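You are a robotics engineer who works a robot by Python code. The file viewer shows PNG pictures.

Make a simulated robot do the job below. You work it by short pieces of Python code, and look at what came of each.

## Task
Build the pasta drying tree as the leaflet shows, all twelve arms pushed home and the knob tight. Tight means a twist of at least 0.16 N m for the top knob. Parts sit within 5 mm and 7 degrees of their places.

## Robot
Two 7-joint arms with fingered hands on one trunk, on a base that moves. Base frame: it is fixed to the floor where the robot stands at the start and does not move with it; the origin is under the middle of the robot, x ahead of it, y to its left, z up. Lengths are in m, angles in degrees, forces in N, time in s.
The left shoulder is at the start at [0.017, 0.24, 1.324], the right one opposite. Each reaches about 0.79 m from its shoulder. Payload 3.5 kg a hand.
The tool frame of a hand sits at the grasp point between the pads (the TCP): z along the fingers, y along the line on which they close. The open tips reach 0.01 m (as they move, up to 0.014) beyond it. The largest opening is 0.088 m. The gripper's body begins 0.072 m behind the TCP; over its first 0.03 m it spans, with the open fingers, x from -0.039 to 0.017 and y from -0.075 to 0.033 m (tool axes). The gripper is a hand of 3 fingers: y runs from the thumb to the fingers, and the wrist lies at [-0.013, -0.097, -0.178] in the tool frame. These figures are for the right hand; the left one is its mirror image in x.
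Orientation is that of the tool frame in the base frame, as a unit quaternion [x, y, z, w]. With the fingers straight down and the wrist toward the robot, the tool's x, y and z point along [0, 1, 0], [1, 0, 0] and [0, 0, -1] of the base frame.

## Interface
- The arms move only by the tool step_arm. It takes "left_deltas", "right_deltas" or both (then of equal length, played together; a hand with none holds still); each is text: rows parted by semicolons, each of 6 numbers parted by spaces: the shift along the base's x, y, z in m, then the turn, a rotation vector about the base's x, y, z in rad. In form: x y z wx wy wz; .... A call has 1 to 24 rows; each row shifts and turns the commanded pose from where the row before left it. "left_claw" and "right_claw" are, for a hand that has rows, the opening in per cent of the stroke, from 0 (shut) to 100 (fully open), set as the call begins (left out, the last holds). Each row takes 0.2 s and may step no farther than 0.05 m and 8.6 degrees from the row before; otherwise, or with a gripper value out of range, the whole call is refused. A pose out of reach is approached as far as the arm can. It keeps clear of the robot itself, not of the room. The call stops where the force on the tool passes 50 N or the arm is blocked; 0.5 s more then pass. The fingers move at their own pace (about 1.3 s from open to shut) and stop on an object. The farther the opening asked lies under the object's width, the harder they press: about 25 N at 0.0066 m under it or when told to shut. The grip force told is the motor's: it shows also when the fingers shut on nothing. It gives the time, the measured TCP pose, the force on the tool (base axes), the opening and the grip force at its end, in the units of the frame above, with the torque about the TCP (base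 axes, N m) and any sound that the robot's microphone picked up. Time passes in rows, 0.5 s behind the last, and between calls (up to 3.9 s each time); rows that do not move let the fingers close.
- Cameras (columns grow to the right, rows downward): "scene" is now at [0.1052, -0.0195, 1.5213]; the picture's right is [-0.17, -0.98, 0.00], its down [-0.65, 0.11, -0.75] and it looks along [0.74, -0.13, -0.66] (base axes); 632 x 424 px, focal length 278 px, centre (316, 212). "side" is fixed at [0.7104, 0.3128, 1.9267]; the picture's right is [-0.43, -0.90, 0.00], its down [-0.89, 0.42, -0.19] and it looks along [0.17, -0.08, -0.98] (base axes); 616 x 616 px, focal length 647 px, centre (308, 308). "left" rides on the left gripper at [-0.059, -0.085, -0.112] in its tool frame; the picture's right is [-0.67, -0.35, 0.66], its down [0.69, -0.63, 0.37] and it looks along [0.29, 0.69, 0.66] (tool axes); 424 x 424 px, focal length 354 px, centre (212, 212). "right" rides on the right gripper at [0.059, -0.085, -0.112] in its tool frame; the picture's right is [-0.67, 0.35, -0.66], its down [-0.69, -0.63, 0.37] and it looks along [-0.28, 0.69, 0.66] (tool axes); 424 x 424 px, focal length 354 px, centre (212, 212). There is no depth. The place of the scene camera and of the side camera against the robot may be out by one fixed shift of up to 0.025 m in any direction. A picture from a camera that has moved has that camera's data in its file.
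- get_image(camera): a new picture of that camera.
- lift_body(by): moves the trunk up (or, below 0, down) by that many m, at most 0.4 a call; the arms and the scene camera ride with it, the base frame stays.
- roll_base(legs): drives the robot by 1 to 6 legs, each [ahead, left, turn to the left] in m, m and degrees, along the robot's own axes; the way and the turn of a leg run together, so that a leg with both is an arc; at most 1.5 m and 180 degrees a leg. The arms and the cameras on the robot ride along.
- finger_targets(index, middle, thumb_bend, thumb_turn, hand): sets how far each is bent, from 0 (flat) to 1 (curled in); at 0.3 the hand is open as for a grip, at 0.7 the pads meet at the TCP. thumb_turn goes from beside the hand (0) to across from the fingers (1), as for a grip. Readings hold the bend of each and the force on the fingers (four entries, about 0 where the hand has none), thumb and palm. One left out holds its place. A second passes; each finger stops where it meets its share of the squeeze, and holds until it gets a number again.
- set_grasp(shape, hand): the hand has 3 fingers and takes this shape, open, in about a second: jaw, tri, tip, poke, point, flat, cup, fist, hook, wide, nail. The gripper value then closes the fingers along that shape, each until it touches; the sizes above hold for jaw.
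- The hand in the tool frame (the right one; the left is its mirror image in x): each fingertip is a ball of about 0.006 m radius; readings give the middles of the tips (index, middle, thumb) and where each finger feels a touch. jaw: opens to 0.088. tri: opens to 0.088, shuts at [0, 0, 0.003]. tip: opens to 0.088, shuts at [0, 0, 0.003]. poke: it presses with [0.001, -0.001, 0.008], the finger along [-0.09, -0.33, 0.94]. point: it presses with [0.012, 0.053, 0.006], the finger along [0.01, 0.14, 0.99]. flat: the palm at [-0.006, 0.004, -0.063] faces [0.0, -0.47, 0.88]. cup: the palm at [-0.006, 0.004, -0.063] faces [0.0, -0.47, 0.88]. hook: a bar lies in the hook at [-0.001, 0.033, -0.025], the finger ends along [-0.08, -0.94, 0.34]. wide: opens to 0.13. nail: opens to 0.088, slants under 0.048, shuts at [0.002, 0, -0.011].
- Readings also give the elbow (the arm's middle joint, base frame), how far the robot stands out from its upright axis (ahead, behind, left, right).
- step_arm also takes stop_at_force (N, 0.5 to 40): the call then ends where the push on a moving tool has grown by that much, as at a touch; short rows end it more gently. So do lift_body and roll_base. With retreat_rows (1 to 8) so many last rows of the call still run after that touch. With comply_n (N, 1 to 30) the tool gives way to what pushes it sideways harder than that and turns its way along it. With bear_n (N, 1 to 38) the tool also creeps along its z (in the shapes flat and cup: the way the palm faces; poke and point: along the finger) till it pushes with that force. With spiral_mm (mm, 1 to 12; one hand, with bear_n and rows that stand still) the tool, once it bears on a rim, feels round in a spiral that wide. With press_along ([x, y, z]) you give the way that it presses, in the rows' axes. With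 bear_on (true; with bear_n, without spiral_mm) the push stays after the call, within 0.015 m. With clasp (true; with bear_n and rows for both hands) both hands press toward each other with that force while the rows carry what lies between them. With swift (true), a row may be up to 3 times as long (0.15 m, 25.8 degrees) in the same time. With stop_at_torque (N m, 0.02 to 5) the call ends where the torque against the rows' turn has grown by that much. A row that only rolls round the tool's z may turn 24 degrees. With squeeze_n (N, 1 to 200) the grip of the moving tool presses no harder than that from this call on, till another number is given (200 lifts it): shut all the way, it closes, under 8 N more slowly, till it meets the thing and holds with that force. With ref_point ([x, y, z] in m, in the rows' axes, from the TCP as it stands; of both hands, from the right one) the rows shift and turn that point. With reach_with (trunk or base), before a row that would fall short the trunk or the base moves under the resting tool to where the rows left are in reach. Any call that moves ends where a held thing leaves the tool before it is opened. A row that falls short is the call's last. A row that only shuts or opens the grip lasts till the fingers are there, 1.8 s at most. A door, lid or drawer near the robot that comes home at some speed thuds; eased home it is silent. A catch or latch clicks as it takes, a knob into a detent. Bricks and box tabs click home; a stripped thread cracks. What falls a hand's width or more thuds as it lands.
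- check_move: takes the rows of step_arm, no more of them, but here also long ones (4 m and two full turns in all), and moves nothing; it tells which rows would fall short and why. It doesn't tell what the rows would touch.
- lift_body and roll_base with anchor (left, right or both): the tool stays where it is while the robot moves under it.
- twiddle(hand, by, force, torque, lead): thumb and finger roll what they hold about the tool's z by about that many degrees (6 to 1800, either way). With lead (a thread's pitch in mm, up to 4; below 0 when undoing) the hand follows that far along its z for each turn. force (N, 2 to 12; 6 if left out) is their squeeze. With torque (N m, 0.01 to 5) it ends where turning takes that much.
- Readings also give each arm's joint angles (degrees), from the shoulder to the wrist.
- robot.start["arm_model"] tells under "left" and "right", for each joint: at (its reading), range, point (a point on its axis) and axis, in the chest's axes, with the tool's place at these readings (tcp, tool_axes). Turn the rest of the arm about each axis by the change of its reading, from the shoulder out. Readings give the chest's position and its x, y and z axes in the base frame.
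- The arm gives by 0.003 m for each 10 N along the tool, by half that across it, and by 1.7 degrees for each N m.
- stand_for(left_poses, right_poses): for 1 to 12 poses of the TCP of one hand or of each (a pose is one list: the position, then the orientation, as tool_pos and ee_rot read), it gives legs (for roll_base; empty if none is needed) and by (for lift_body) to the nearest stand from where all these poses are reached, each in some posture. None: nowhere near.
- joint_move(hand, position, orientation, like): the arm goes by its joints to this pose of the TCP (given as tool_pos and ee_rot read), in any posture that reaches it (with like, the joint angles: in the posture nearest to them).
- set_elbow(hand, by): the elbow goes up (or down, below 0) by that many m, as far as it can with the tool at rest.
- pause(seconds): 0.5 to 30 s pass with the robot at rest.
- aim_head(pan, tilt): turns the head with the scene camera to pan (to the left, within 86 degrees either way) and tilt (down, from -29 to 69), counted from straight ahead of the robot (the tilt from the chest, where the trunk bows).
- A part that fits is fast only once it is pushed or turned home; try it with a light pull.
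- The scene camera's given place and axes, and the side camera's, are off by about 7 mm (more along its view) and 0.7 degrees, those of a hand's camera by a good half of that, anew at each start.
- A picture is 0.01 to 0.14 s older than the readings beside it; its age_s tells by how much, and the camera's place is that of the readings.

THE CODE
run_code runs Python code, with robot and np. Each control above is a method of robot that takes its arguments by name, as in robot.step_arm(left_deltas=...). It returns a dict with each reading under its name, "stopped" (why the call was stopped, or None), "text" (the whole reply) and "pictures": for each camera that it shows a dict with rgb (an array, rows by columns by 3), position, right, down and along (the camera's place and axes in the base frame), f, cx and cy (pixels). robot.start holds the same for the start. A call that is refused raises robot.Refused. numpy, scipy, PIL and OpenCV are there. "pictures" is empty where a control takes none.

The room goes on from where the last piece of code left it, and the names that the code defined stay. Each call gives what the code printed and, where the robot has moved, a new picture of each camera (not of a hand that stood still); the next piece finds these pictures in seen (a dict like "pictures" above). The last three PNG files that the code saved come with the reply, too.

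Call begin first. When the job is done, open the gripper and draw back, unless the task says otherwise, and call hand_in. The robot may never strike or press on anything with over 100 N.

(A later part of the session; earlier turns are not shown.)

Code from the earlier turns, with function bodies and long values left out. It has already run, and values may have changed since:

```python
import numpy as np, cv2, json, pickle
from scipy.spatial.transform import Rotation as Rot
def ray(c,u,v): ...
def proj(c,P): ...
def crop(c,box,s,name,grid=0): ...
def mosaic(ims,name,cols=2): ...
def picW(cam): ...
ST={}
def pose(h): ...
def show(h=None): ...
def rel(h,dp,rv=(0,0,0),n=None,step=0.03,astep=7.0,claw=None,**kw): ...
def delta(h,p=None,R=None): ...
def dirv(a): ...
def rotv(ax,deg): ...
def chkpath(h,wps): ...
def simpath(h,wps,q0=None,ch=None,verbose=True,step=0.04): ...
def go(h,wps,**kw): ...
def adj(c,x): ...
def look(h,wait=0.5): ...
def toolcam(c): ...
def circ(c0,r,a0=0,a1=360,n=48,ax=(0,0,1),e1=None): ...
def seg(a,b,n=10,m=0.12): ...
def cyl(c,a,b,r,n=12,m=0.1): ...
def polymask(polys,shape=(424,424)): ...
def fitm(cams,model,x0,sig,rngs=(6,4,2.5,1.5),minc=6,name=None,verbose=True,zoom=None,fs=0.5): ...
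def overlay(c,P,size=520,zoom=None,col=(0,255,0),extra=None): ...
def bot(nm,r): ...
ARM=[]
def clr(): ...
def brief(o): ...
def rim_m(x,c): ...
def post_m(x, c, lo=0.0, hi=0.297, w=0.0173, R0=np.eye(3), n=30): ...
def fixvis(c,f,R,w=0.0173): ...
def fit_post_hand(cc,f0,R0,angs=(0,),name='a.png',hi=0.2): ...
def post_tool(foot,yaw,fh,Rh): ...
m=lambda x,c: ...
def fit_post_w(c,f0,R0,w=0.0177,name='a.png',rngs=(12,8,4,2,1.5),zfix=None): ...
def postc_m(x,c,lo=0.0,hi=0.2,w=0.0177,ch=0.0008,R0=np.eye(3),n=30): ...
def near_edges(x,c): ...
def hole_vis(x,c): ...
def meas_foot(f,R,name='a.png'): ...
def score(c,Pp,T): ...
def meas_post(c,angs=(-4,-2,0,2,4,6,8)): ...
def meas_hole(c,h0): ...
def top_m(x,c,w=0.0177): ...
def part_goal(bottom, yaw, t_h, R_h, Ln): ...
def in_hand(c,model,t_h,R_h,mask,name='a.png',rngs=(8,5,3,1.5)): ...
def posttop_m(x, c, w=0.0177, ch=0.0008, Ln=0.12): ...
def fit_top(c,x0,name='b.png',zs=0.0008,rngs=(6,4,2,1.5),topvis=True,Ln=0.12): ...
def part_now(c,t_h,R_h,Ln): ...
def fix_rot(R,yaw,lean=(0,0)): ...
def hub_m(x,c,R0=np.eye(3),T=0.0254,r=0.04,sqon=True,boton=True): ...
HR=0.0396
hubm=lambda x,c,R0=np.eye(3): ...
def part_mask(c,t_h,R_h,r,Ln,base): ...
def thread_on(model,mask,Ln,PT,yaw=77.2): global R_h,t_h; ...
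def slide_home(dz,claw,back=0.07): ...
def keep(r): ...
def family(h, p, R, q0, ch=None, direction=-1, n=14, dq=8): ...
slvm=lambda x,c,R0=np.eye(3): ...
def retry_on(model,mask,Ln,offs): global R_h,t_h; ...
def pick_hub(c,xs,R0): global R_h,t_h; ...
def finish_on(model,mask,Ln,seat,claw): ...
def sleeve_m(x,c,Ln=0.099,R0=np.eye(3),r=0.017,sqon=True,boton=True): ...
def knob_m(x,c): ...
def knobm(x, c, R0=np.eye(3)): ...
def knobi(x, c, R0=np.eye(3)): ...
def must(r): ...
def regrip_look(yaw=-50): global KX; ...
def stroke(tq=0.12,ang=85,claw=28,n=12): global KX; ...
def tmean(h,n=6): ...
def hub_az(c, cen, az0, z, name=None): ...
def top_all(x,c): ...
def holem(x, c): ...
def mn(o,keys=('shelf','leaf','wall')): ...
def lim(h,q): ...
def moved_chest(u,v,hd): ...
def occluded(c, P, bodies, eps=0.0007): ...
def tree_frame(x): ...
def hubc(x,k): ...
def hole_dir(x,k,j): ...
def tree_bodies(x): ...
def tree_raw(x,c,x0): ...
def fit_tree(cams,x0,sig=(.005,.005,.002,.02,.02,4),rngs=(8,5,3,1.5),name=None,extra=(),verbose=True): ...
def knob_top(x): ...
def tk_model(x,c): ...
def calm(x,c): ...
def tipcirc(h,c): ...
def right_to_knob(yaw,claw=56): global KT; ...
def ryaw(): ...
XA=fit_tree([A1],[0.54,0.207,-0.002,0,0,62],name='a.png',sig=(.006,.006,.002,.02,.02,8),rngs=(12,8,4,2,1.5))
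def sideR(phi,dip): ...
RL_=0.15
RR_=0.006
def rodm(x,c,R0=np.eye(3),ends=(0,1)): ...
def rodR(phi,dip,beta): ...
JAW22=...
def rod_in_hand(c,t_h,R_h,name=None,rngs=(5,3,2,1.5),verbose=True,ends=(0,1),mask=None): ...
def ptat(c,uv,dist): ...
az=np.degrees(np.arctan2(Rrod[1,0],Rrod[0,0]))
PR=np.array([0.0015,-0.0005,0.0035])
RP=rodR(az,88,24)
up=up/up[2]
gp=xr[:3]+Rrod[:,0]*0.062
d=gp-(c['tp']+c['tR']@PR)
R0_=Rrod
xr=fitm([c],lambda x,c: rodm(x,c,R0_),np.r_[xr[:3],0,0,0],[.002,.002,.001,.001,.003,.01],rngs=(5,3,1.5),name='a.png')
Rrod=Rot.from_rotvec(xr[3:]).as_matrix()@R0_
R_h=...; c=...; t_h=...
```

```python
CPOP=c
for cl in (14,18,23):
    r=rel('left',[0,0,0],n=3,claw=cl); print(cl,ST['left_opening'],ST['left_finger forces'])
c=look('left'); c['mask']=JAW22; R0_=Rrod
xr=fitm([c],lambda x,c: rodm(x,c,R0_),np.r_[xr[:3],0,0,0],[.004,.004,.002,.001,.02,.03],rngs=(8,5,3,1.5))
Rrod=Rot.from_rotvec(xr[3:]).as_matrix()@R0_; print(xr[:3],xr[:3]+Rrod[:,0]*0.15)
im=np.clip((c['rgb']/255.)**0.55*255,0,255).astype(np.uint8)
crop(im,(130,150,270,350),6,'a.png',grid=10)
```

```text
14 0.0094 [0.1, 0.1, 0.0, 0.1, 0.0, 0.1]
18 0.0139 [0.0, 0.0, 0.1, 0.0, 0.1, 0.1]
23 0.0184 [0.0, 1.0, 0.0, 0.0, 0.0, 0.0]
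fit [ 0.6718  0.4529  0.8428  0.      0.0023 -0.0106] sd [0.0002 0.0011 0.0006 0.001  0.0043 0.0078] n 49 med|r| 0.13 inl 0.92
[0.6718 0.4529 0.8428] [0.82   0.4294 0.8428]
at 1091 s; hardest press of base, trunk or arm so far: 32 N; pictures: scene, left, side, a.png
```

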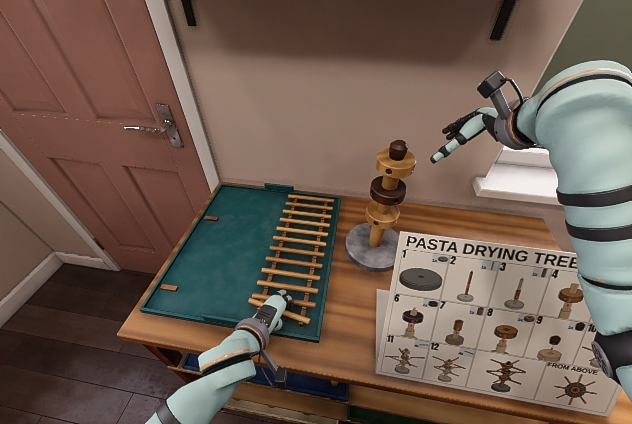

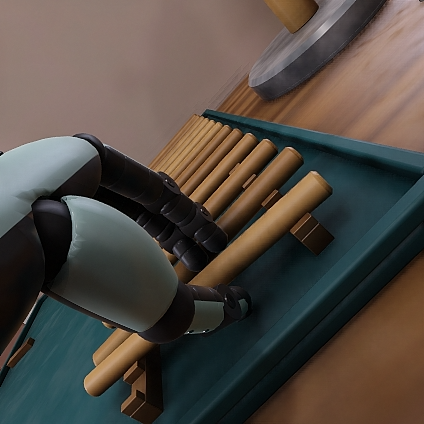

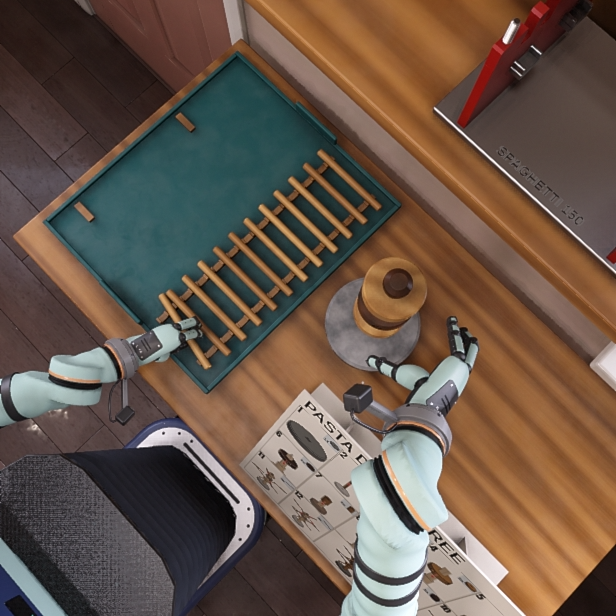

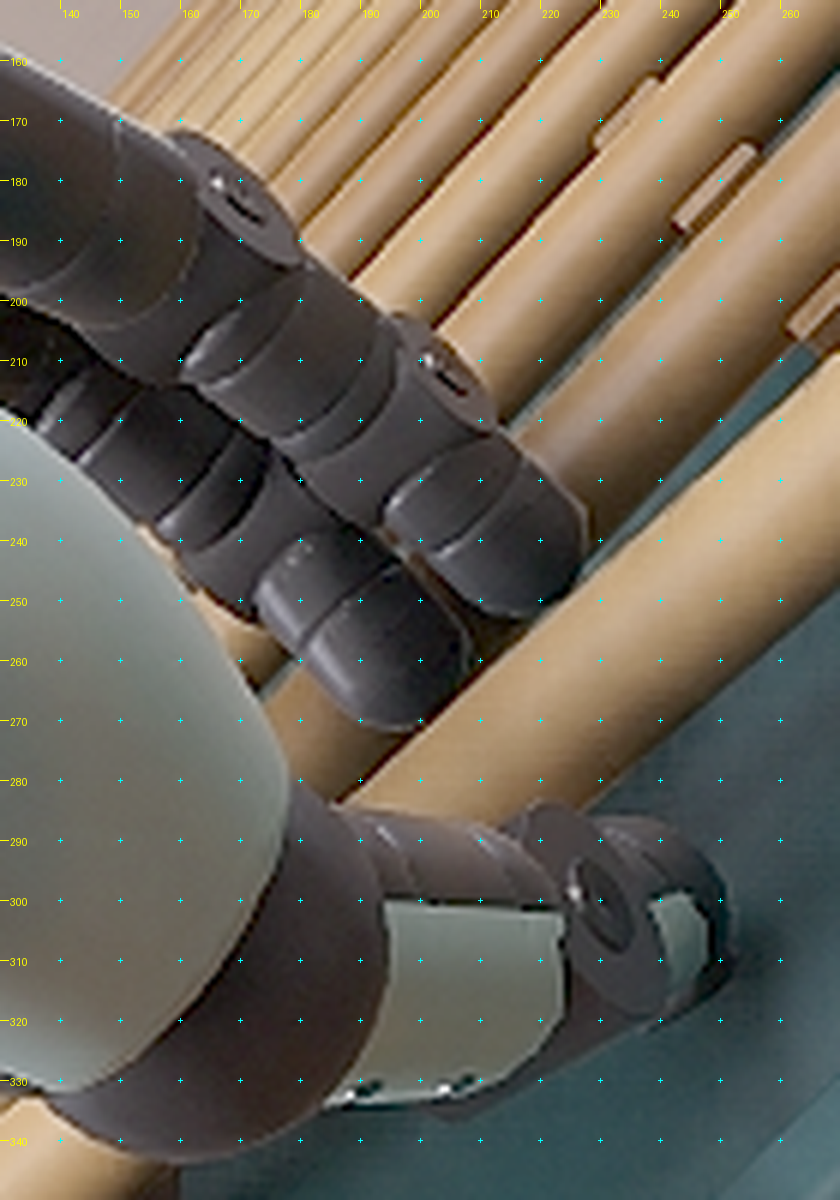

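```python
tc=toolcam(c)
def onx(c,uv,x):
    p,d=ray(c,*uv); return p+d*(x-p[0])/d[0]
print(ST['left_fingertips'])
for x in (-0.011,-0.013,-0.015): print(x,'PIP',onx(tc,(170,183),x),'DIP',onx(tc,(205,213),x))
for x in (-0.006,-0.008,-0.010): print(x,'IP',onx(tc,(230,302),x))
for t in ST['left_fingertips']: print(proj(tc,np.array(t)))
print([k for k in robot.start.keys()])
print(robot.start['text'][:3000])
```

```text
[[-0.0051, 0.0165, 0.0041], [0.0094, 0.0162, 0.0035], [0.0, -0.0163, 0.0037]]
-0.011 PIP [-0.011   0.0351 -0.0236] DIP [-0.011   0.024  -0.0062]
-0.013 PIP [-0.013   0.03   -0.0272] DIP [-0.013   0.0194 -0.0105]
-0.015 PIP [-0.015   0.0249 -0.0308] DIP [-0.015   0.0147 -0.0148]
-0.006 IP [-0.006  -0.0236 -0.0123]
-0.008 IP [-0.008 -0.026 -0.016]
-0.01 IP [-0.01   -0.0284 -0.0197]
[216.9915 240.0328]
[195.7755 260.5953]
[237.6293 304.2512]
['stopped', 'text', 'clock', 'left_tool_pos', 'left_ee_rot', 'left_wrist_force', 'left_wrist_torque', 'left_opening', 'left_grasp_force', 'left_shape', 'left_bend', 'left_finger forces', 'left_fingertips', 'left_joint angles', 'left_elbow', 'right_tool_pos', 'right_ee_rot', 'right_wrist_force', 'right_wrist_torque', 'right_opening', 'right_grasp_force', 'right_shape', 'right_bend', 'right_finger forces', 'right_fingertips', 'right_joint angles', 'right_elbow', 'trunk travel left (down, up)', 'robot x, y, heading', 'stands out', 'chest position', 'chest axes', 'head pan, tilt', 'pictures', 'arm_model']
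clock: 0.0
left_tool_pos: [0.3718, 0.1614, 1.0795]
left_ee_rot: [0.707, 0.707, 0.0, 0.0]
left_wrist_force: [-0.8, 0.2, -0.1]
left_wrist_torque: [-0.01, 0.0, -0.02]
left_opening: 0.0878
left_grasp_force: 0.1
left_shape: jaw
left_bend: [0.3, 0.3, 0.3, 0.97]
left_finger forces: [0.1, 0.0, 0.1, 0.1, 0.1, 0.1]
left_fingertips: [[-0.0048, 0.0491, 0.0029], [0.0093, 0.0499, 0.0024], [0.0001, -0.0492, 0.0013]]
left_joint angles: [10.6, -10.0, -7.9, 136.0, 39.2, -140.2, 54.3]
left_elbow: [0.091, 0.1803, 1.0358]
right_tool_pos: [0.4202, -0.2034, 1.0761]
right_ee_rot: [0.707, 0.707, 0.0, -0.001]
right_wrist_force: [-0.6, 0.6, 0.6]
right_wrist_torque: [0.02, -0.01, -0.02]
right_opening: 0.0876
right_grasp_force: 0.1
right_shape: jaw
right_bend: [0.3, 0.3, 0.3, 0.97]
right_finger forces: [0.1, 0.0, 0.0, 0.1, 0.0, 0.1]
right_fingertips: [[0.0048, 0.0492, 0.0023], [-0.0092, 0.0506, 0.0035], [-0.0003, -0.0503, 0.0003]]
right_joint angles: [17.5, 3.4, -1.5, 127.4, 50.9, -135.6, 57.9]
right_elbow: [0.1309, -0.2514, 1.0442]
trunk travel left (down, up): [-0.397, 0.057]
robot x, y, heading: [0.0008, 0.0035, 0.1]
stands out: [0.485, 0.254, 0.304, 0.303]
chest position: [-0.0249, -0.0008, 1.3238]
chest axes: [[0.9999, 0.0, -0.0111], [0.0, 1.0, 0.0003], [0.0111, -0.0003, 0.9999]]
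head pan, tilt: [-10.0, 40.4]
at 1091 s; hardest press of base, trunk or arm so far: 32 N; pictures: none, as the robot has not moved
```

```python
t_h=c['tR'].T@(xr[:3]-c['tp']); R_h=c['tR'].T@Rrod
g=t_h+R_h[:,0]*((0.002-t_h[0])/R_h[0,0]); print('rod in tool',g)
want=np.array([0.002,0.0,0.0052])
must(rel('left',c['tR']@(g-want)+Rrod[:,0]*0.008,n=3,claw=20,stop_at_force=2))
c=look('left',0); t_h=c['tR'].T@(xr[:3]-c['tp']); R_h=c['tR'].T@Rrod
PK=want; t_h,R_h=rod_in_hand(c,t_h,R_h,None,mask=JAW22)
for cl in (16,12):
    must(rel('left',[0,0,0],n=3,claw=cl)); print(cl,ST['left_opening'],ST['left_grasp_force'],ST['left_finger forces'],ST['left_fingertips'],ST.get('left_touch'))
    if ST['left_finger forces'][4]>1: break
c=look('left',0); t_h,R_h=rod_in_hand(c,t_h,R_h,'a.png')
```

```text
rod in tool [0.002  0.0008 0.0031]
tip [-0.0662 -0.0011  0.0068] axis [ 0.9993  0.013  -0.0348] at pads [ 0.002  -0.0002  0.0044] over 0.0682 open 0.0164 [0.0, 0.1, 0.0, 0.0, 0.0, 0.0]
16 0.0147 0.2 [0.1, 0.1, 0.0, 0.0, 0.1, 0.0] [[-0.0051, 0.0131, 0.003], [0.0083, 0.0136, 0.0025], [-0.0005, -0.0141, 0.0025]] None
12 0.0095 0.0 [0.1, 0.0, 0.0, 0.0, 0.1, 0.0] [[-0.0052, 0.0115, 0.0039], [0.0092, 0.0114, 0.003], [0.0005, -0.0134, 0.0027]] None
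tip [-0.0663 -0.0028  0.0073] axis [ 0.9991  0.0096 -0.0414] at pads [ 0.002  -0.0022  0.0045] over 0.0684 open 0.0095 [0.1, 0.0, 0.0, 0.0, 0.1, 0.0]
at 1094 s; hardest press of base, trunk or arm so far: 32 N; pictures: scene, left, side, a.png
```

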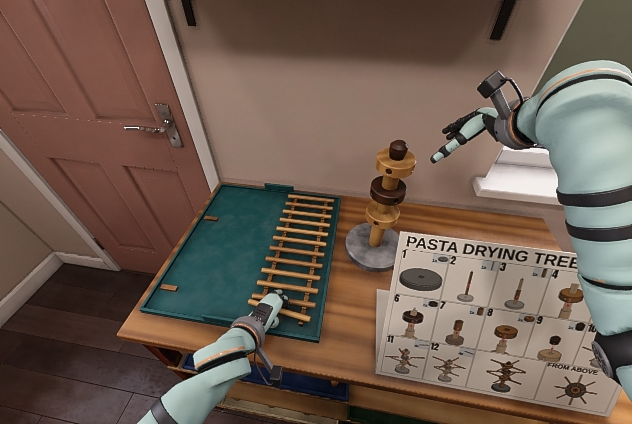

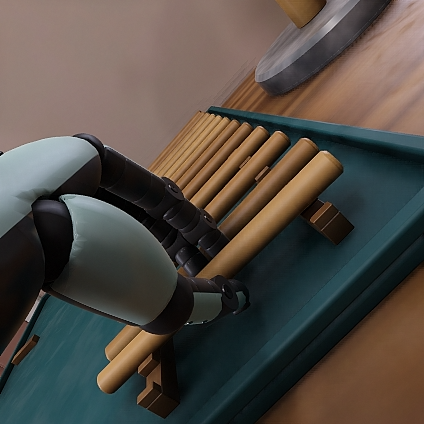

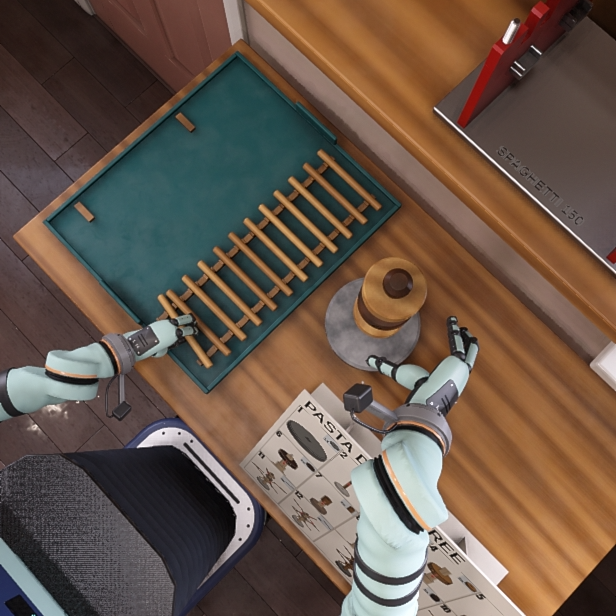

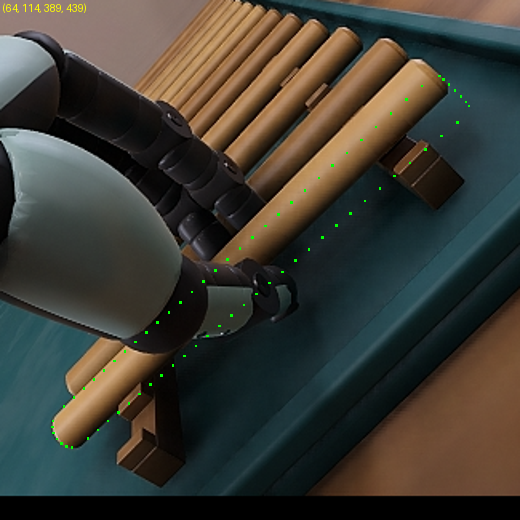

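```python
must(rel('left',[0,0,0],n=3,claw=20))
RP=rodR(az,88,31); want=np.array([0.002,0.001,0.004])
c=look('left'); c['mask']=JAW22; R0_=Rrod
xr=fitm([c],lambda x,c: rodm(x,c,R0_),np.r_[xr[:3],0,0,0],[.004,.004,.001,.001,.003,.02],rngs=(8,5,3,1.5))
Rrod=Rot.from_rotvec(xr[3:]).as_matrix()@R0_; gp=xr[:3]+Rrod[:,0]*0.085
dp=gp-(c['tp']+c['tR']@want); rv=delta('left',None,RP)[1]
r=rel('left',[0,0,0],rv,n=3,ref_point=c['tR']@want,stop_at_force=2); must(r)
r=rel('left',dp,n=6,stop_at_force=2); show('left'); print(ST['left_finger forces'],ST.get('left_touch'))
must(r)
must(rel('left',[0,0,0],n=3,claw=14)); must(rel('left',[0,0,0],n=3,claw=8)); print(ST['left_finger forces'])
c=look('left'); 
```

```text
fit [0.6717 0.4526 0.8432 0.     0.0002 0.0042] sd [0.0001 0.0006 0.0003 0.001  0.0025 0.0046] n 50 med|r| 0.15 inl 0.88
left p [0.7529 0.4418 0.8454] y [-0.127 -0.847  0.516] z [-0.11  -0.505 -0.856] F [0.2 0.3 0.3] T [-0.02  0.02  0.03] open 0.0165 grip 0.1 q [-15.2, 19.0, -23.3, 113.0, -12.3, -29.0, 42.0]
[0.0, 0.0, 0.0, 0.1, 0.3, 0.0] None
[9.3, 4.4, 0.1, 0.0, 14.0, 0.0]
at 1101 s; hardest press of base, trunk or arm so far: 32 N; pictures: scene, left, side
```

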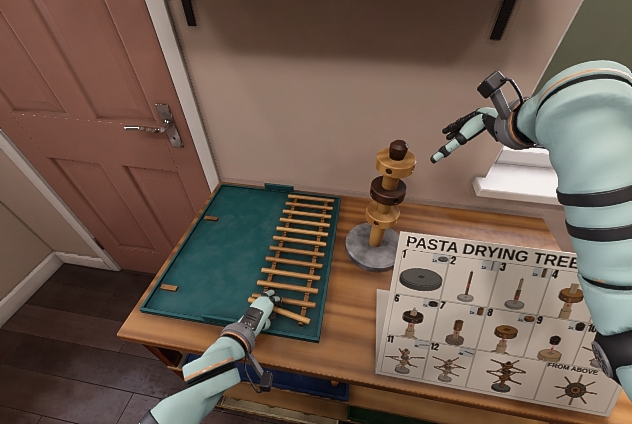

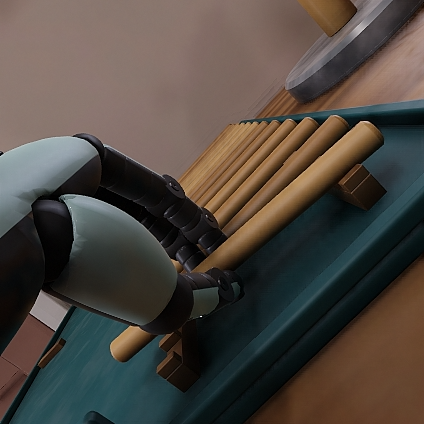

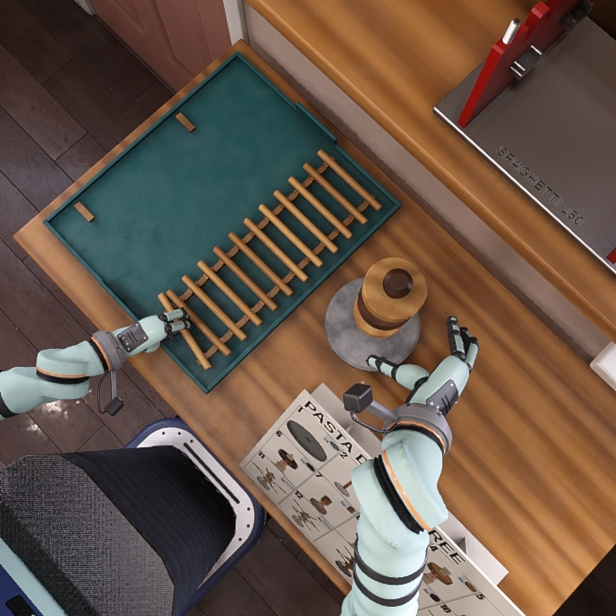

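```python
print(ST['left_opening'],ST['left_grasp_force'],ST['left_finger forces'],ST['left_fingertips'],ST.get('left_touch')); show('left')
t_h=c['tR'].T@(xr[:3]-c['tp']); R_h=c['tR'].T@Rrod
RODM2=polymask([[(0,145),(85,128),(175,178),(215,215),(228,240),(215,262),(240,270),(245,298),(205,318),(165,335),(130,328),(45,296),(0,365)]])
t_h,R_h=rod_in_hand(c,t_h,R_h,'a.png',rngs=(12,8,5,3,1.5),mask=RODM2); print(c['tp']+c['tR']@t_h,c['tp']+c['tR']@(t_h+R_h[:,0]*0.15))
im=np.clip((c['rgb']/255.)**0.55*255,0,255).astype(np.uint8)
crop(im,(130,170,290,350),6,'b.png',grid=10)
```

```text
0.0106 13.3 [8.0, 3.7, 0.0, 0.0, 11.4, 0.1] [[-0.0061, 0.0101, 0.0025], [0.0087, 0.0108, 0.0011], [-0.0009, -0.0088, 0.0016]] [[-0.0064, 0.0058, 0.0022], [0.0088, 0.007, 0.0012], [-0.0007, -0.0048, 0.0012]]
left p [0.7535 0.4431 0.847 ] y [-0.129 -0.847  0.516] z [-0.111 -0.505 -0.856] F [-0.1 -0.6  0.9] T [-0.02  0.02  0.01] open 0.0106 grip 13.3 q [-15.2, 19.2, -23.2, 113.1, -12.1, -29.1, 42.0]
tip [-0.0832  0.0007  0.0052] axis [ 0.9986  0.0245 -0.047 ] at pads [0.0017 0.0028 0.0012] over 0.0850 open 0.0106 [8.0, 3.7, 0.0, 0.0, 11.4, 0.1]
[0.6719 0.4544 0.8448] [0.8199 0.4297 0.8484]
at 1101 s; hardest press of base, trunk or arm so far: 32 N; pictures: a.png, b.png
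```

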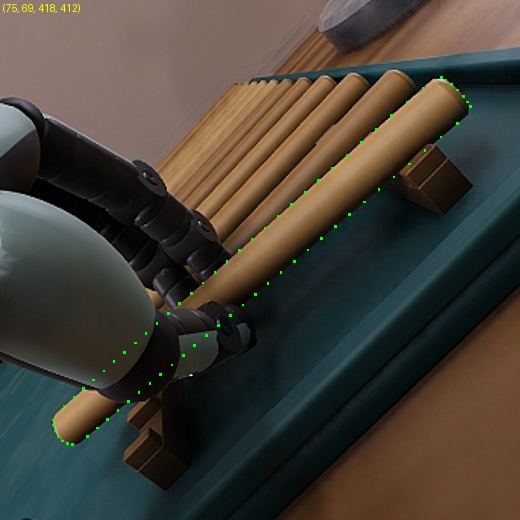

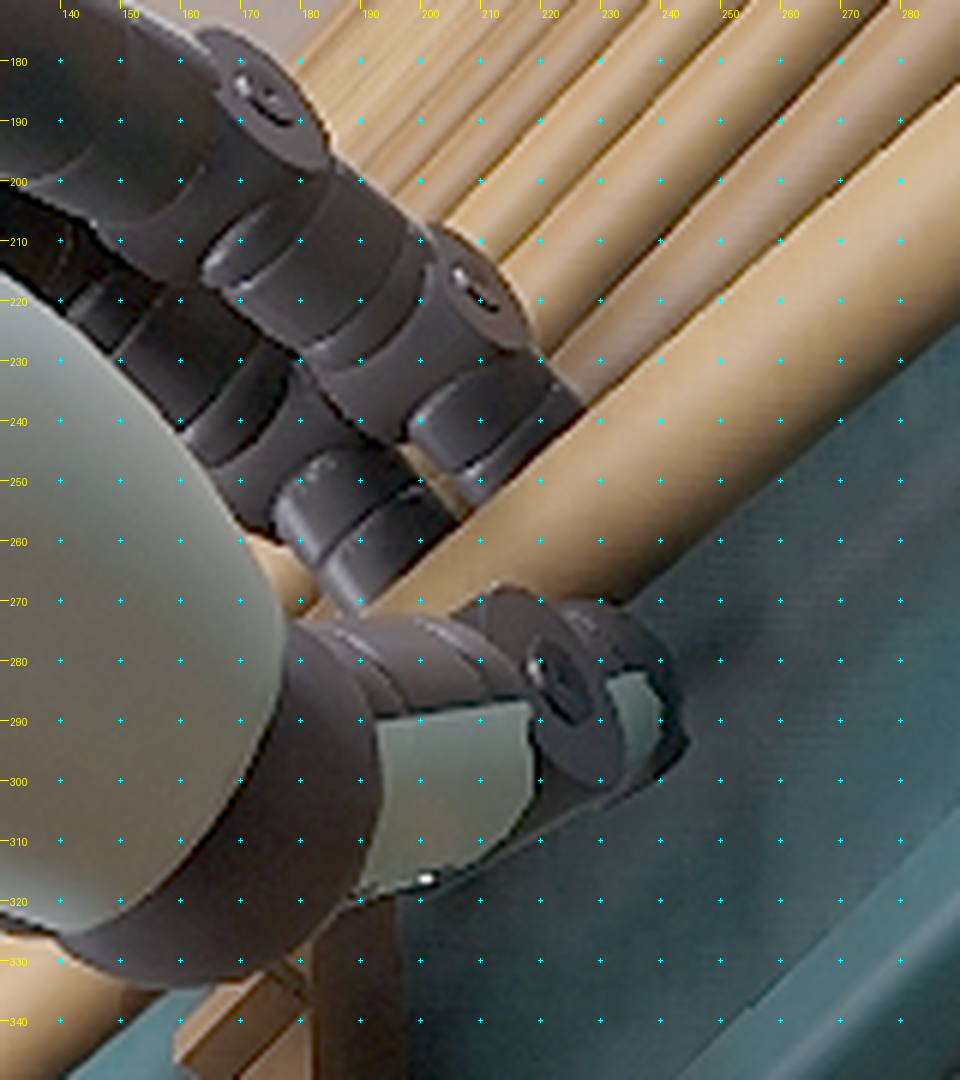

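```python
must(rel('left',[0,0,0.008],n=3))
c=look('left'); t_h,R_h=rod_in_hand(c,t_h,R_h,None,mask=RODM2)
a=c['tR']@R_h[:,0]; tp=c['tp']+c['tR']@t_h; print(tp,a)
rv=np.cross(a,dirv(0.6))
must(rel('left',np.array([0.668,0.4508,0.8425+0.009])-tp,rv,n=8,ref_point=tp-c['tp'],stop_at_force=2))
c=look('left'); t_h,R_h=rod_in_hand(c,t_h,R_h,'a.png',mask=RODM2)
a=c['tR']@R_h[:,0]; tp=c['tp']+c['tR']@t_h; print(tp,tp+a*0.15)
```

```text
tip [-0.0828 -0.0019  0.0059] axis [ 0.997   0.0525 -0.0577] at pads [0.0016 0.0026 0.001 ] over 0.0847 open 0.0109 [7.5, 3.4, 0.0, 0.0, 11.1, 0.0]
[0.6717 0.4553 0.8506] [ 0.9822 -0.1815  0.048 ]
tip [-0.0833  0.0011  0.0068] axis [ 0.9977  0.0197 -0.0655] at pads [0.0017 0.0028 0.0012] over 0.0852 open 0.0107 [7.7, 3.2, 0.0, 0.0, 11.2, 0.0]
[0.6676 0.4489 0.8522] [0.8175 0.4544 0.8517]
at 1105 s; hardest press of base, trunk or arm so far: 32 N; pictures: scene, left, side, a.png
```

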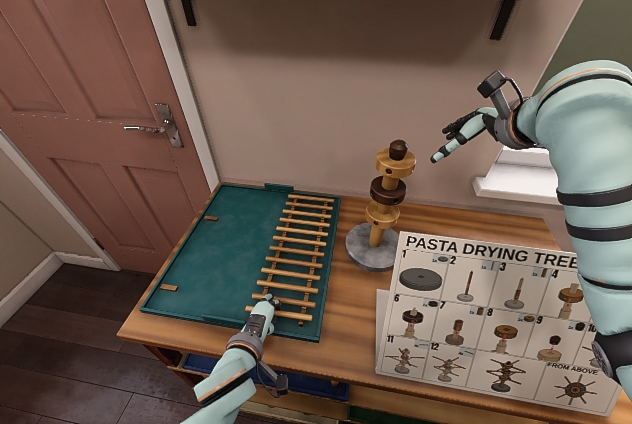

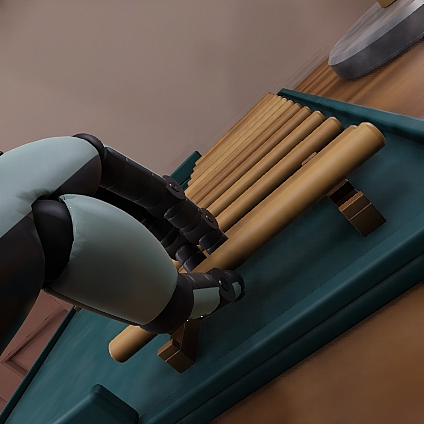

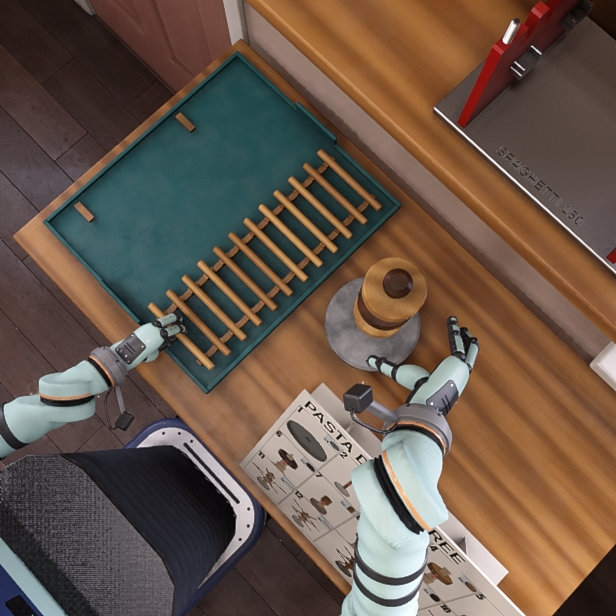

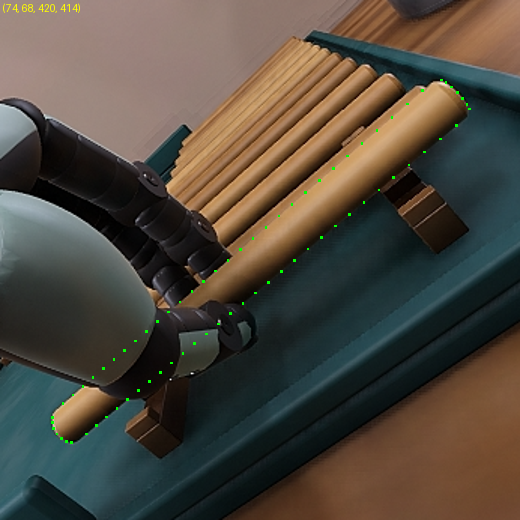

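```python
def rod_now(c): return c['tp']+c['tR']@t_h, c['tR']@R_h[:,0]
def check_hold(minf=5):
    assert ST['left_finger forces'][4]>minf, ('lost',ST['left_finger forces'])
def rod_goal(tip,a,Rtool):
    # tool pose near Rtool with the rod's tip at tip and its axis (tip->tail) along a
    a0=Rtool@R_h[:,0]; v=np.cross(a0,a); s=np.linalg.norm(v)
    Rg=Rot.from_rotvec(v/max(s,1e-9)*np.arctan2(s,a0@a)).as_matrix()@Rtool
    return np.asarray(tip)-Rg@t_h,Rg
K,J=0,3
a=hole_dir(XA,K,J); H0=hubc(XA,K)+a*HR; phi=np.degrees(np.arctan2(a[1],a[0])); print(H0,phi)
RI_=rodR(phi,88,25)
pobs,Robs=rod_goal(H0+dirv(phi+90)*0.075-a*0.02,a,RI_)
p0=pose('left')[0]
wps=[(p0+[0,0,0.03],None),(np.array([0.74,0.33,0.90]),rodR(-10,88,28)),(pobs+[0.02,0.02,-0.01],Robs),(pobs,Robs)]
simpath('left',wps+[rod_goal(H0+a*0.01,a,RI_),rod_goal(H0-a*0.028,a,RI_)])
print(chkpath('left',wps+[rod_goal(H0+a*0.01,a,RI_),rod_goal(H0-a*0.028,a,RI_)]))
```

```text
[0.5738 0.1942 0.959 ] -21.08055632271165
   [0.75  0.455 0.882] [-21.   8. -21. 121. -18. -38.  45.] err 0.000 0.0 {'counter': 0.029, 'wall': 0.435, 'shelf': 0.496, 'leaf': 0.178, 'tray': -0.001, 'post': 0.219} elbow [0.85 0.91 0.98]
   [0.74 0.33 0.9 ] [  8.  20. -22. 105.  10. -46.  39.] err 0.000 0.0 {'counter': 0.036, 'wall': 0.309, 'shelf': 0.419, 'leaf': 0.16, 'tray': 0.002, 'post': 0.135} elbow [0.91 0.75 0.98]
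   [0.681 0.264 0.949] [ 27.  23. -27.  94.  31. -52.  34.] err 0.000 0.0 {'counter': 0.076, 'wall': 0.244, 'shelf': 0.338, 'leaf': 0.128, 'tray': 0.042, 'post': 0.063} elbow [0.91 0.65 1.02]
   [0.661 0.244 0.959] [ 32.  20. -27.  90.  30. -52.  35.] err 0.000 0.0 {'counter': 0.111, 'wall': 0.224, 'shelf': 0.318, 'leaf': 0.108, 'tray': 0.077, 'post': 0.043} elbow [0.89 0.63 1.03]
   [0.662 0.163 0.96 ] [ 46.  18. -29.  64.  37. -39.  25.] err 0.000 0.0 {'counter': 0.112, 'wall': 0.143, 'shelf': 0.282, 'leaf': 0.116, 'tray': 0.078, 'post': 0.044} elbow [0.87 0.57 1.08]
   [0.627 0.177 0.959] [ 45.  14. -28.  67.  30. -43.  30.] err 0.000 0.0 {'counter': 0.111, 'wall': 0.156, 'shelf': 0.288, 'leaf': 0.096, 'tray': 0.077, 'post': 0.013} elbow [0.85 0.57 1.06]
every row is in reach
left fingertips at the last pose, as now bent (base frame): [[0.924, 0.135, 0.961], [0.939, 0.133, 0.961], [0.93, 0.152, 0.954]]
at 1105 s; hardest press of base, trunk or arm so far: 32 N; pictures: scene, side
```

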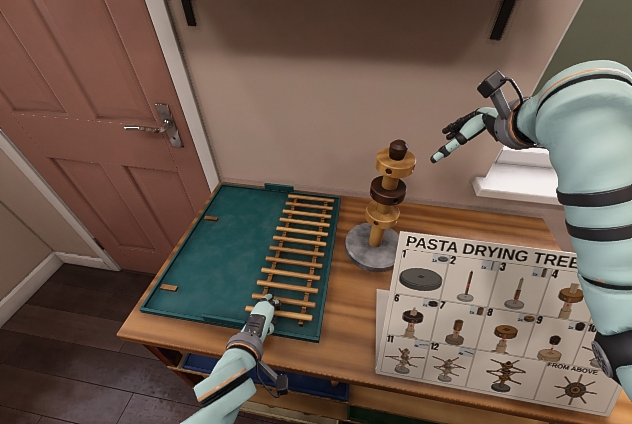

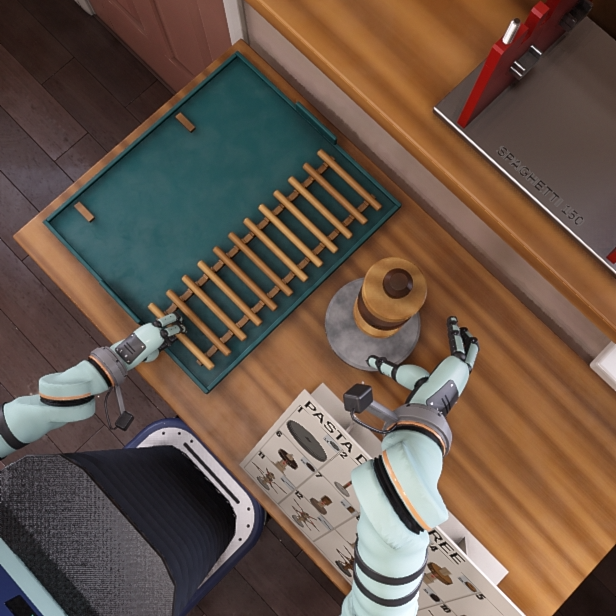

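```python
for w in wps:
    must(go('left',[w],step=0.012,astep=3)); check_hold(); print(ST['left_opening'],ST['left_finger forces'])
c=look('left'); t_h,R_h=rod_in_hand(c,t_h,R_h,'a.png',mask=RODM2)
def rod_body(c):
    t,a=rod_now(c); return (t,t+a*RL_,RR_+0.002)
c['mask']=RODM2; XA=fit_tree([c],XA,name='b.png',extra=[rod_body(c)],sig=(.005,.005,.002,.01,.01,3))
```

```text
0.0107 [7.7, 3.1, 0.1, 0.0, 11.2, 0.0]
0.0106 [7.2, 3.0, 0.0, 0.0, 10.2, 0.0]
0.0107 [8.4, 3.5, 0.1, 0.0, 12.0, 0.0]
0.0107 [8.4, 3.6, 0.1, 0.1, 11.9, 0.0]
tip [-0.0834  0.002   0.0064] axis [ 0.9977  0.0063 -0.0679] at pads [0.0017 0.0025 0.0006] over 0.0853 open 0.0107 [8.3, 3.5, 0.0, 0.0, 11.9, 0.0]
fit [ 0.538   0.208  -0.0011 -0.0007  0.0064 69.104 ] sd [0.0002 0.0003 0.0001 0.0015 0.0024 0.2101] n 82 med|r| 0.28 inl 0.90
at 1112 s; hardest press of base, trunk or arm so far: 32 N; pictures: scene, left, side, a.png, b.png
```

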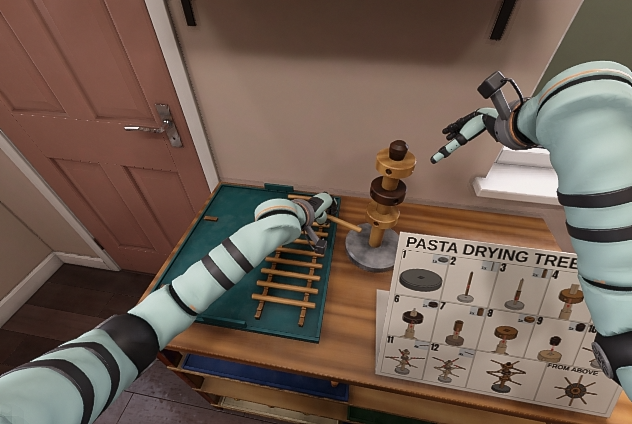

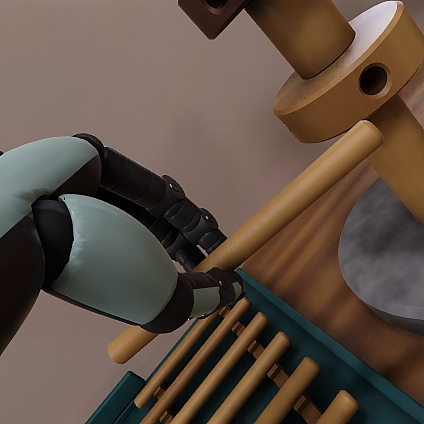

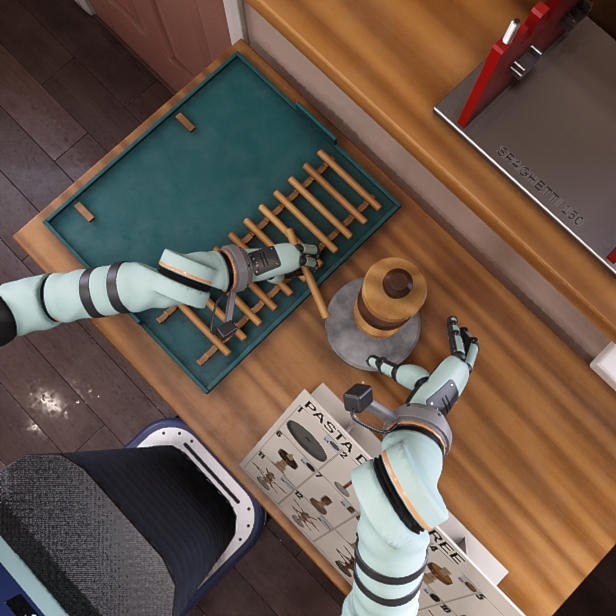

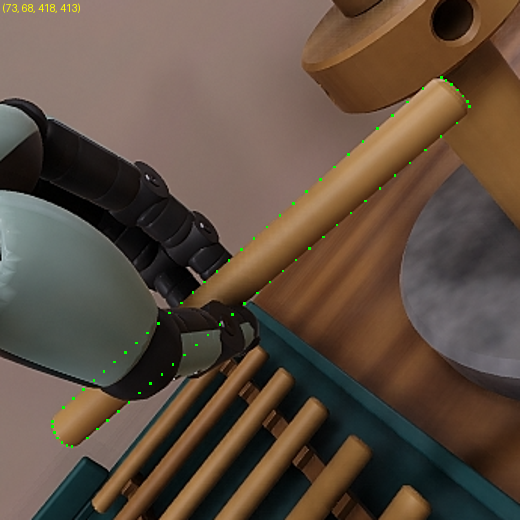

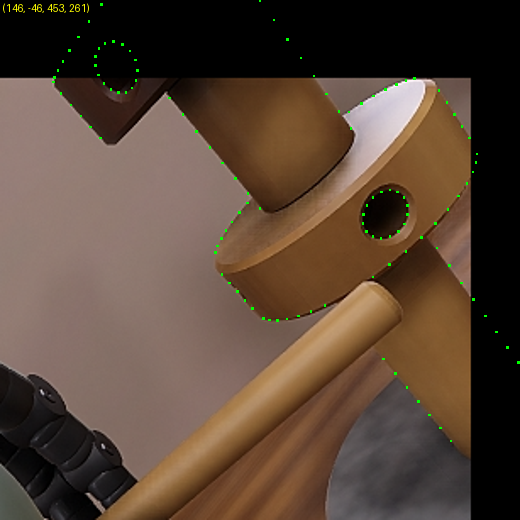

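```python
def move_rod(c,tip,a,**kw):
    t,a0=rod_now(c); v=np.cross(a0,a); return rel('left',np.asarray(tip)-t,v,ref_point=t-c['tp'],**kw)
a=hole_dir(XA,K,J); H0=hubc(XA,K)+a*HR
must(move_rod(c,H0+dirv(phi+90)*0.07+a*0.015,a,step=0.012)); 
must(rel('left',-dirv(phi+90)*0.07-a*0.007,step=0.012)); check_hold()
c=look('left'); t_h,R_h=rod_in_hand(c,t_h,R_h,None,mask=RODM2); t,a0=rod_now(c)
Rh_=np.stack([a,np.cross([0,0,1],a),[0,0,1]],1); print('tip in hole frame',Rh_.T@(t-H0),'axis',Rh_.T@a0)
P,T=tree_raw(XA,c,XA); mosaic([overlay(c,np.vstack([rodm(np.r_[t,0,0,0],c,c['tR']@R_h)[0][np.r_[0:6,54:67]],circ(H0,0.0062,ax=a,n=20)[0]]),zoom=130,extra=P)],'a.png',1)
S=picW('side'); crop(S,(290,240,440,390),6,'b.png',grid=20)
```

```text
tip [-0.0829  0.001   0.0073] axis [ 0.9976  0.014  -0.0684] at pads [0.0017 0.0022 0.0015] over 0.0848 open 0.0078 [4.9, 2.5, 0.0, 0.0, 7.4, 0.0]
tip in hole frame [ 0.008   0.0006 -0.0017] axis [ 0.9999 -0.0117  0.0013]
at 1116 s; hardest press of base, trunk or arm so far: 32 N; pictures: scene, left, side, a.png, b.png
```

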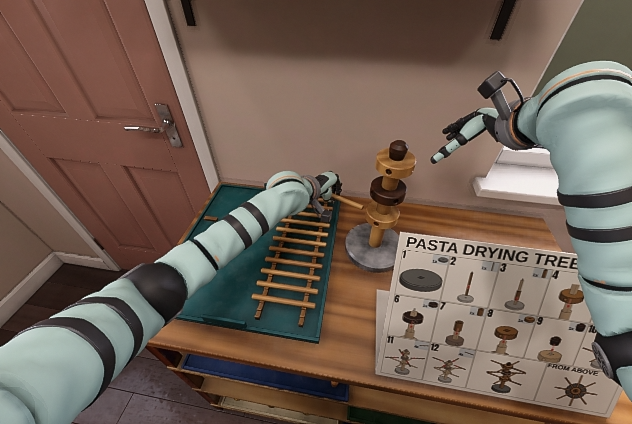

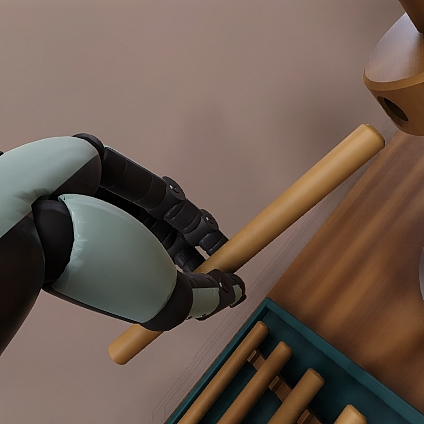

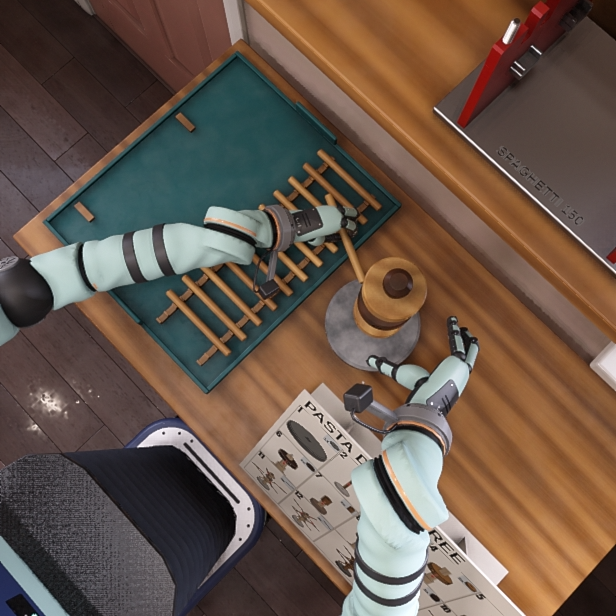

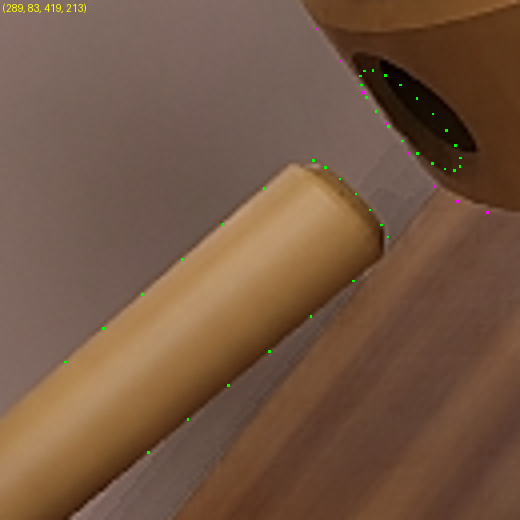

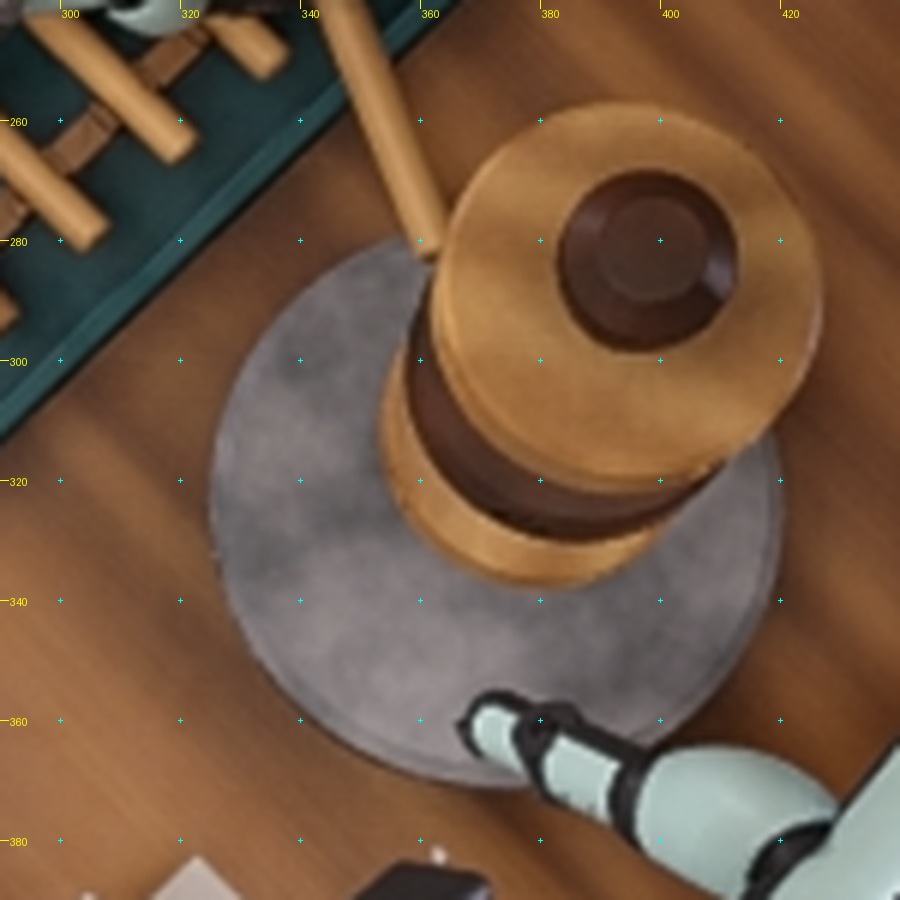

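```python
SX=np.zeros(6)
def cam_fit(c,PT,x0,sig,name=None,rngs=(6,4,2.5,1.5),verbose=True):
    c=dict(c); c['PT']=PT
    x=fitm([c],calm,np.r_[x0,0,0,0],np.r_[sig,1e-6,1e-6,1e-6],rngs=rngs,name=name,verbose=verbose,minc=5); return x[:6]
def tk_full(x,c):
    P,T=tk_model(x,c); pl=np.r_[hubc(x,0)[:2],0.85+x[2]-0.004]
    P2,T2=circ(pl,0.079,n=60); v=~occluded(c,P2,tree_bodies(x)); return np.vstack([P,P2[v]]),np.vstack([T,T2[v]])
print(proj(S,knob_top(XA)))
kp=np.array([398.5,281.5]); dd=(knob_top(XA)-S['position'])@S['along']; o=(proj(S,knob_top(XA))-kp)*dd/S['f']
SX=cam_fit(S,tk_full(XA,S),np.r_[o,0,0,0,0],[.005,.005,.01,.005,.005,.005],name='a.png'); Sc=adj(S,SX)
def rod_lead(x,c,R0,L=0.06):
    R=Rot.from_rotvec(x[3:6]).as_matrix()@R0; t=np.asarray(x[:3]); a=R[:,0]
    if c.get('lead'): return cyl(c,t+a*0.006,t+a*L,RR_,20,0.02)
    return rodm(x,c,R0)
Sc['lead']=True; c['mask']=RODM2; R0_=c['tR']@R_h
x=fitm([c,Sc],lambda x,c: rod_lead(x,c,R0_),np.r_[t,0,0,0],[.004,.004,.004,.05,.05,.05],rngs=(3,2,1.5),name='b.png')
print('tip in hole frame',Rh_.T@(x[:3]-H0),'axis',Rh_.T@Rot.from_rotvec(x[3:]).as_matrix()@R0_[:,0])
```

```text
[386.4789 279.037 ]
fit [-0.0137 -0.009   0.0261 -0.0063  0.0028 -0.0008 -0.      0.      0.    ] sd [0.0012 0.0011 0.0015 0.001  0.0013 0.0051 0.     0.     0.    ] n 252 med|r| 0.27 inl 0.83
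fit [ 0.5862  0.1965  0.9616  0.0084  0.0252 -0.0498] sd [0.0002 0.0003 0.0003 0.0499 0.0213 0.0031] n 91 med|r| 0.38 inl 0.78
tip in hole frame [0.0093 0.0069 0.0016] axis [ 0.9977 -0.0615 -0.0252]
at 1116 s; hardest press of base, trunk or arm so far: 32 N; pictures: a.png, b.png
```

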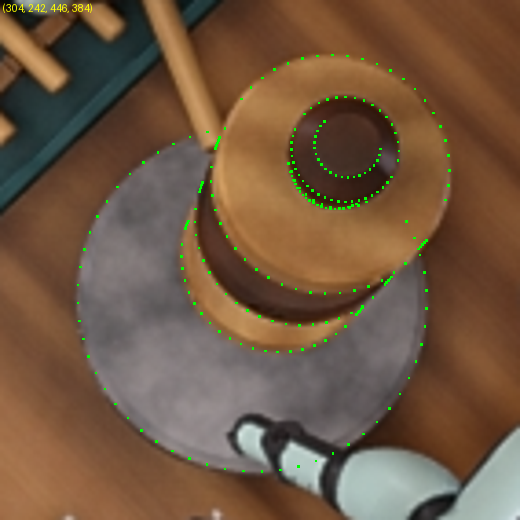

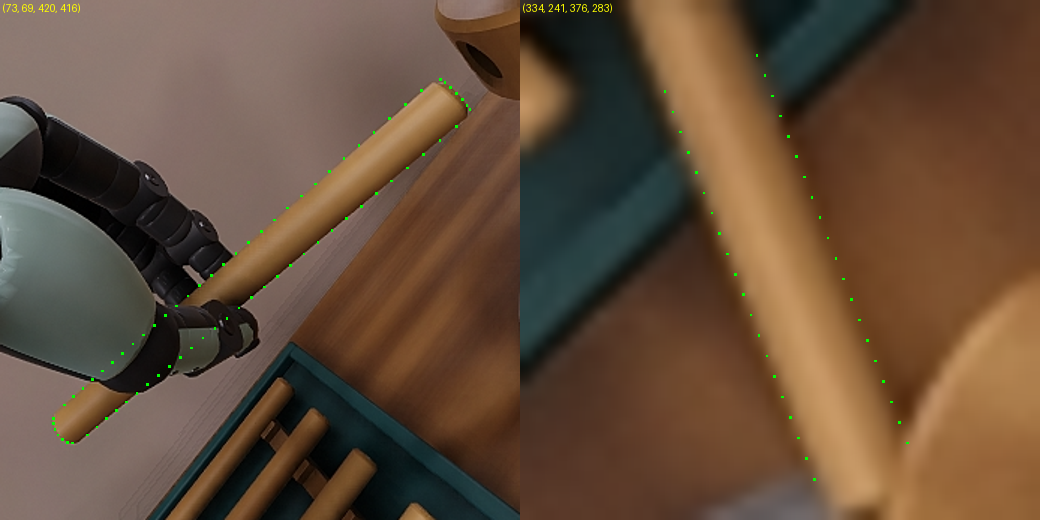

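```python
t,a0=rod_now(c)
tips=np.array([c['tp']+c['tR']@np.array(q) for q in ST['left_fingertips']])
P=np.vstack([seg(t,t+a0*0.15,16,0)[0],tips]); E=np.vstack([seg(H0,hubc(XA,0),6,0)[0]]+[seg([0.667,ARM[k][1]-0.0005,0.8425],[0.817,ARM[k][3]-0.0005,0.8425],8,0)[0] for k in range(6,12)])
mosaic([overlay(Sc,P,size=900,zoom=170,extra=E)],'a.png',1)
print(proj(Sc,t),proj(Sc,H0),proj(Sc,hubc(XA,0)))
```

```text
[367.164  282.2252] [369.8658 286.6299] [380.7966 310.6412]
at 1116 s; hardest press of base, trunk or arm so far: 32 N; pictures: a.png
```

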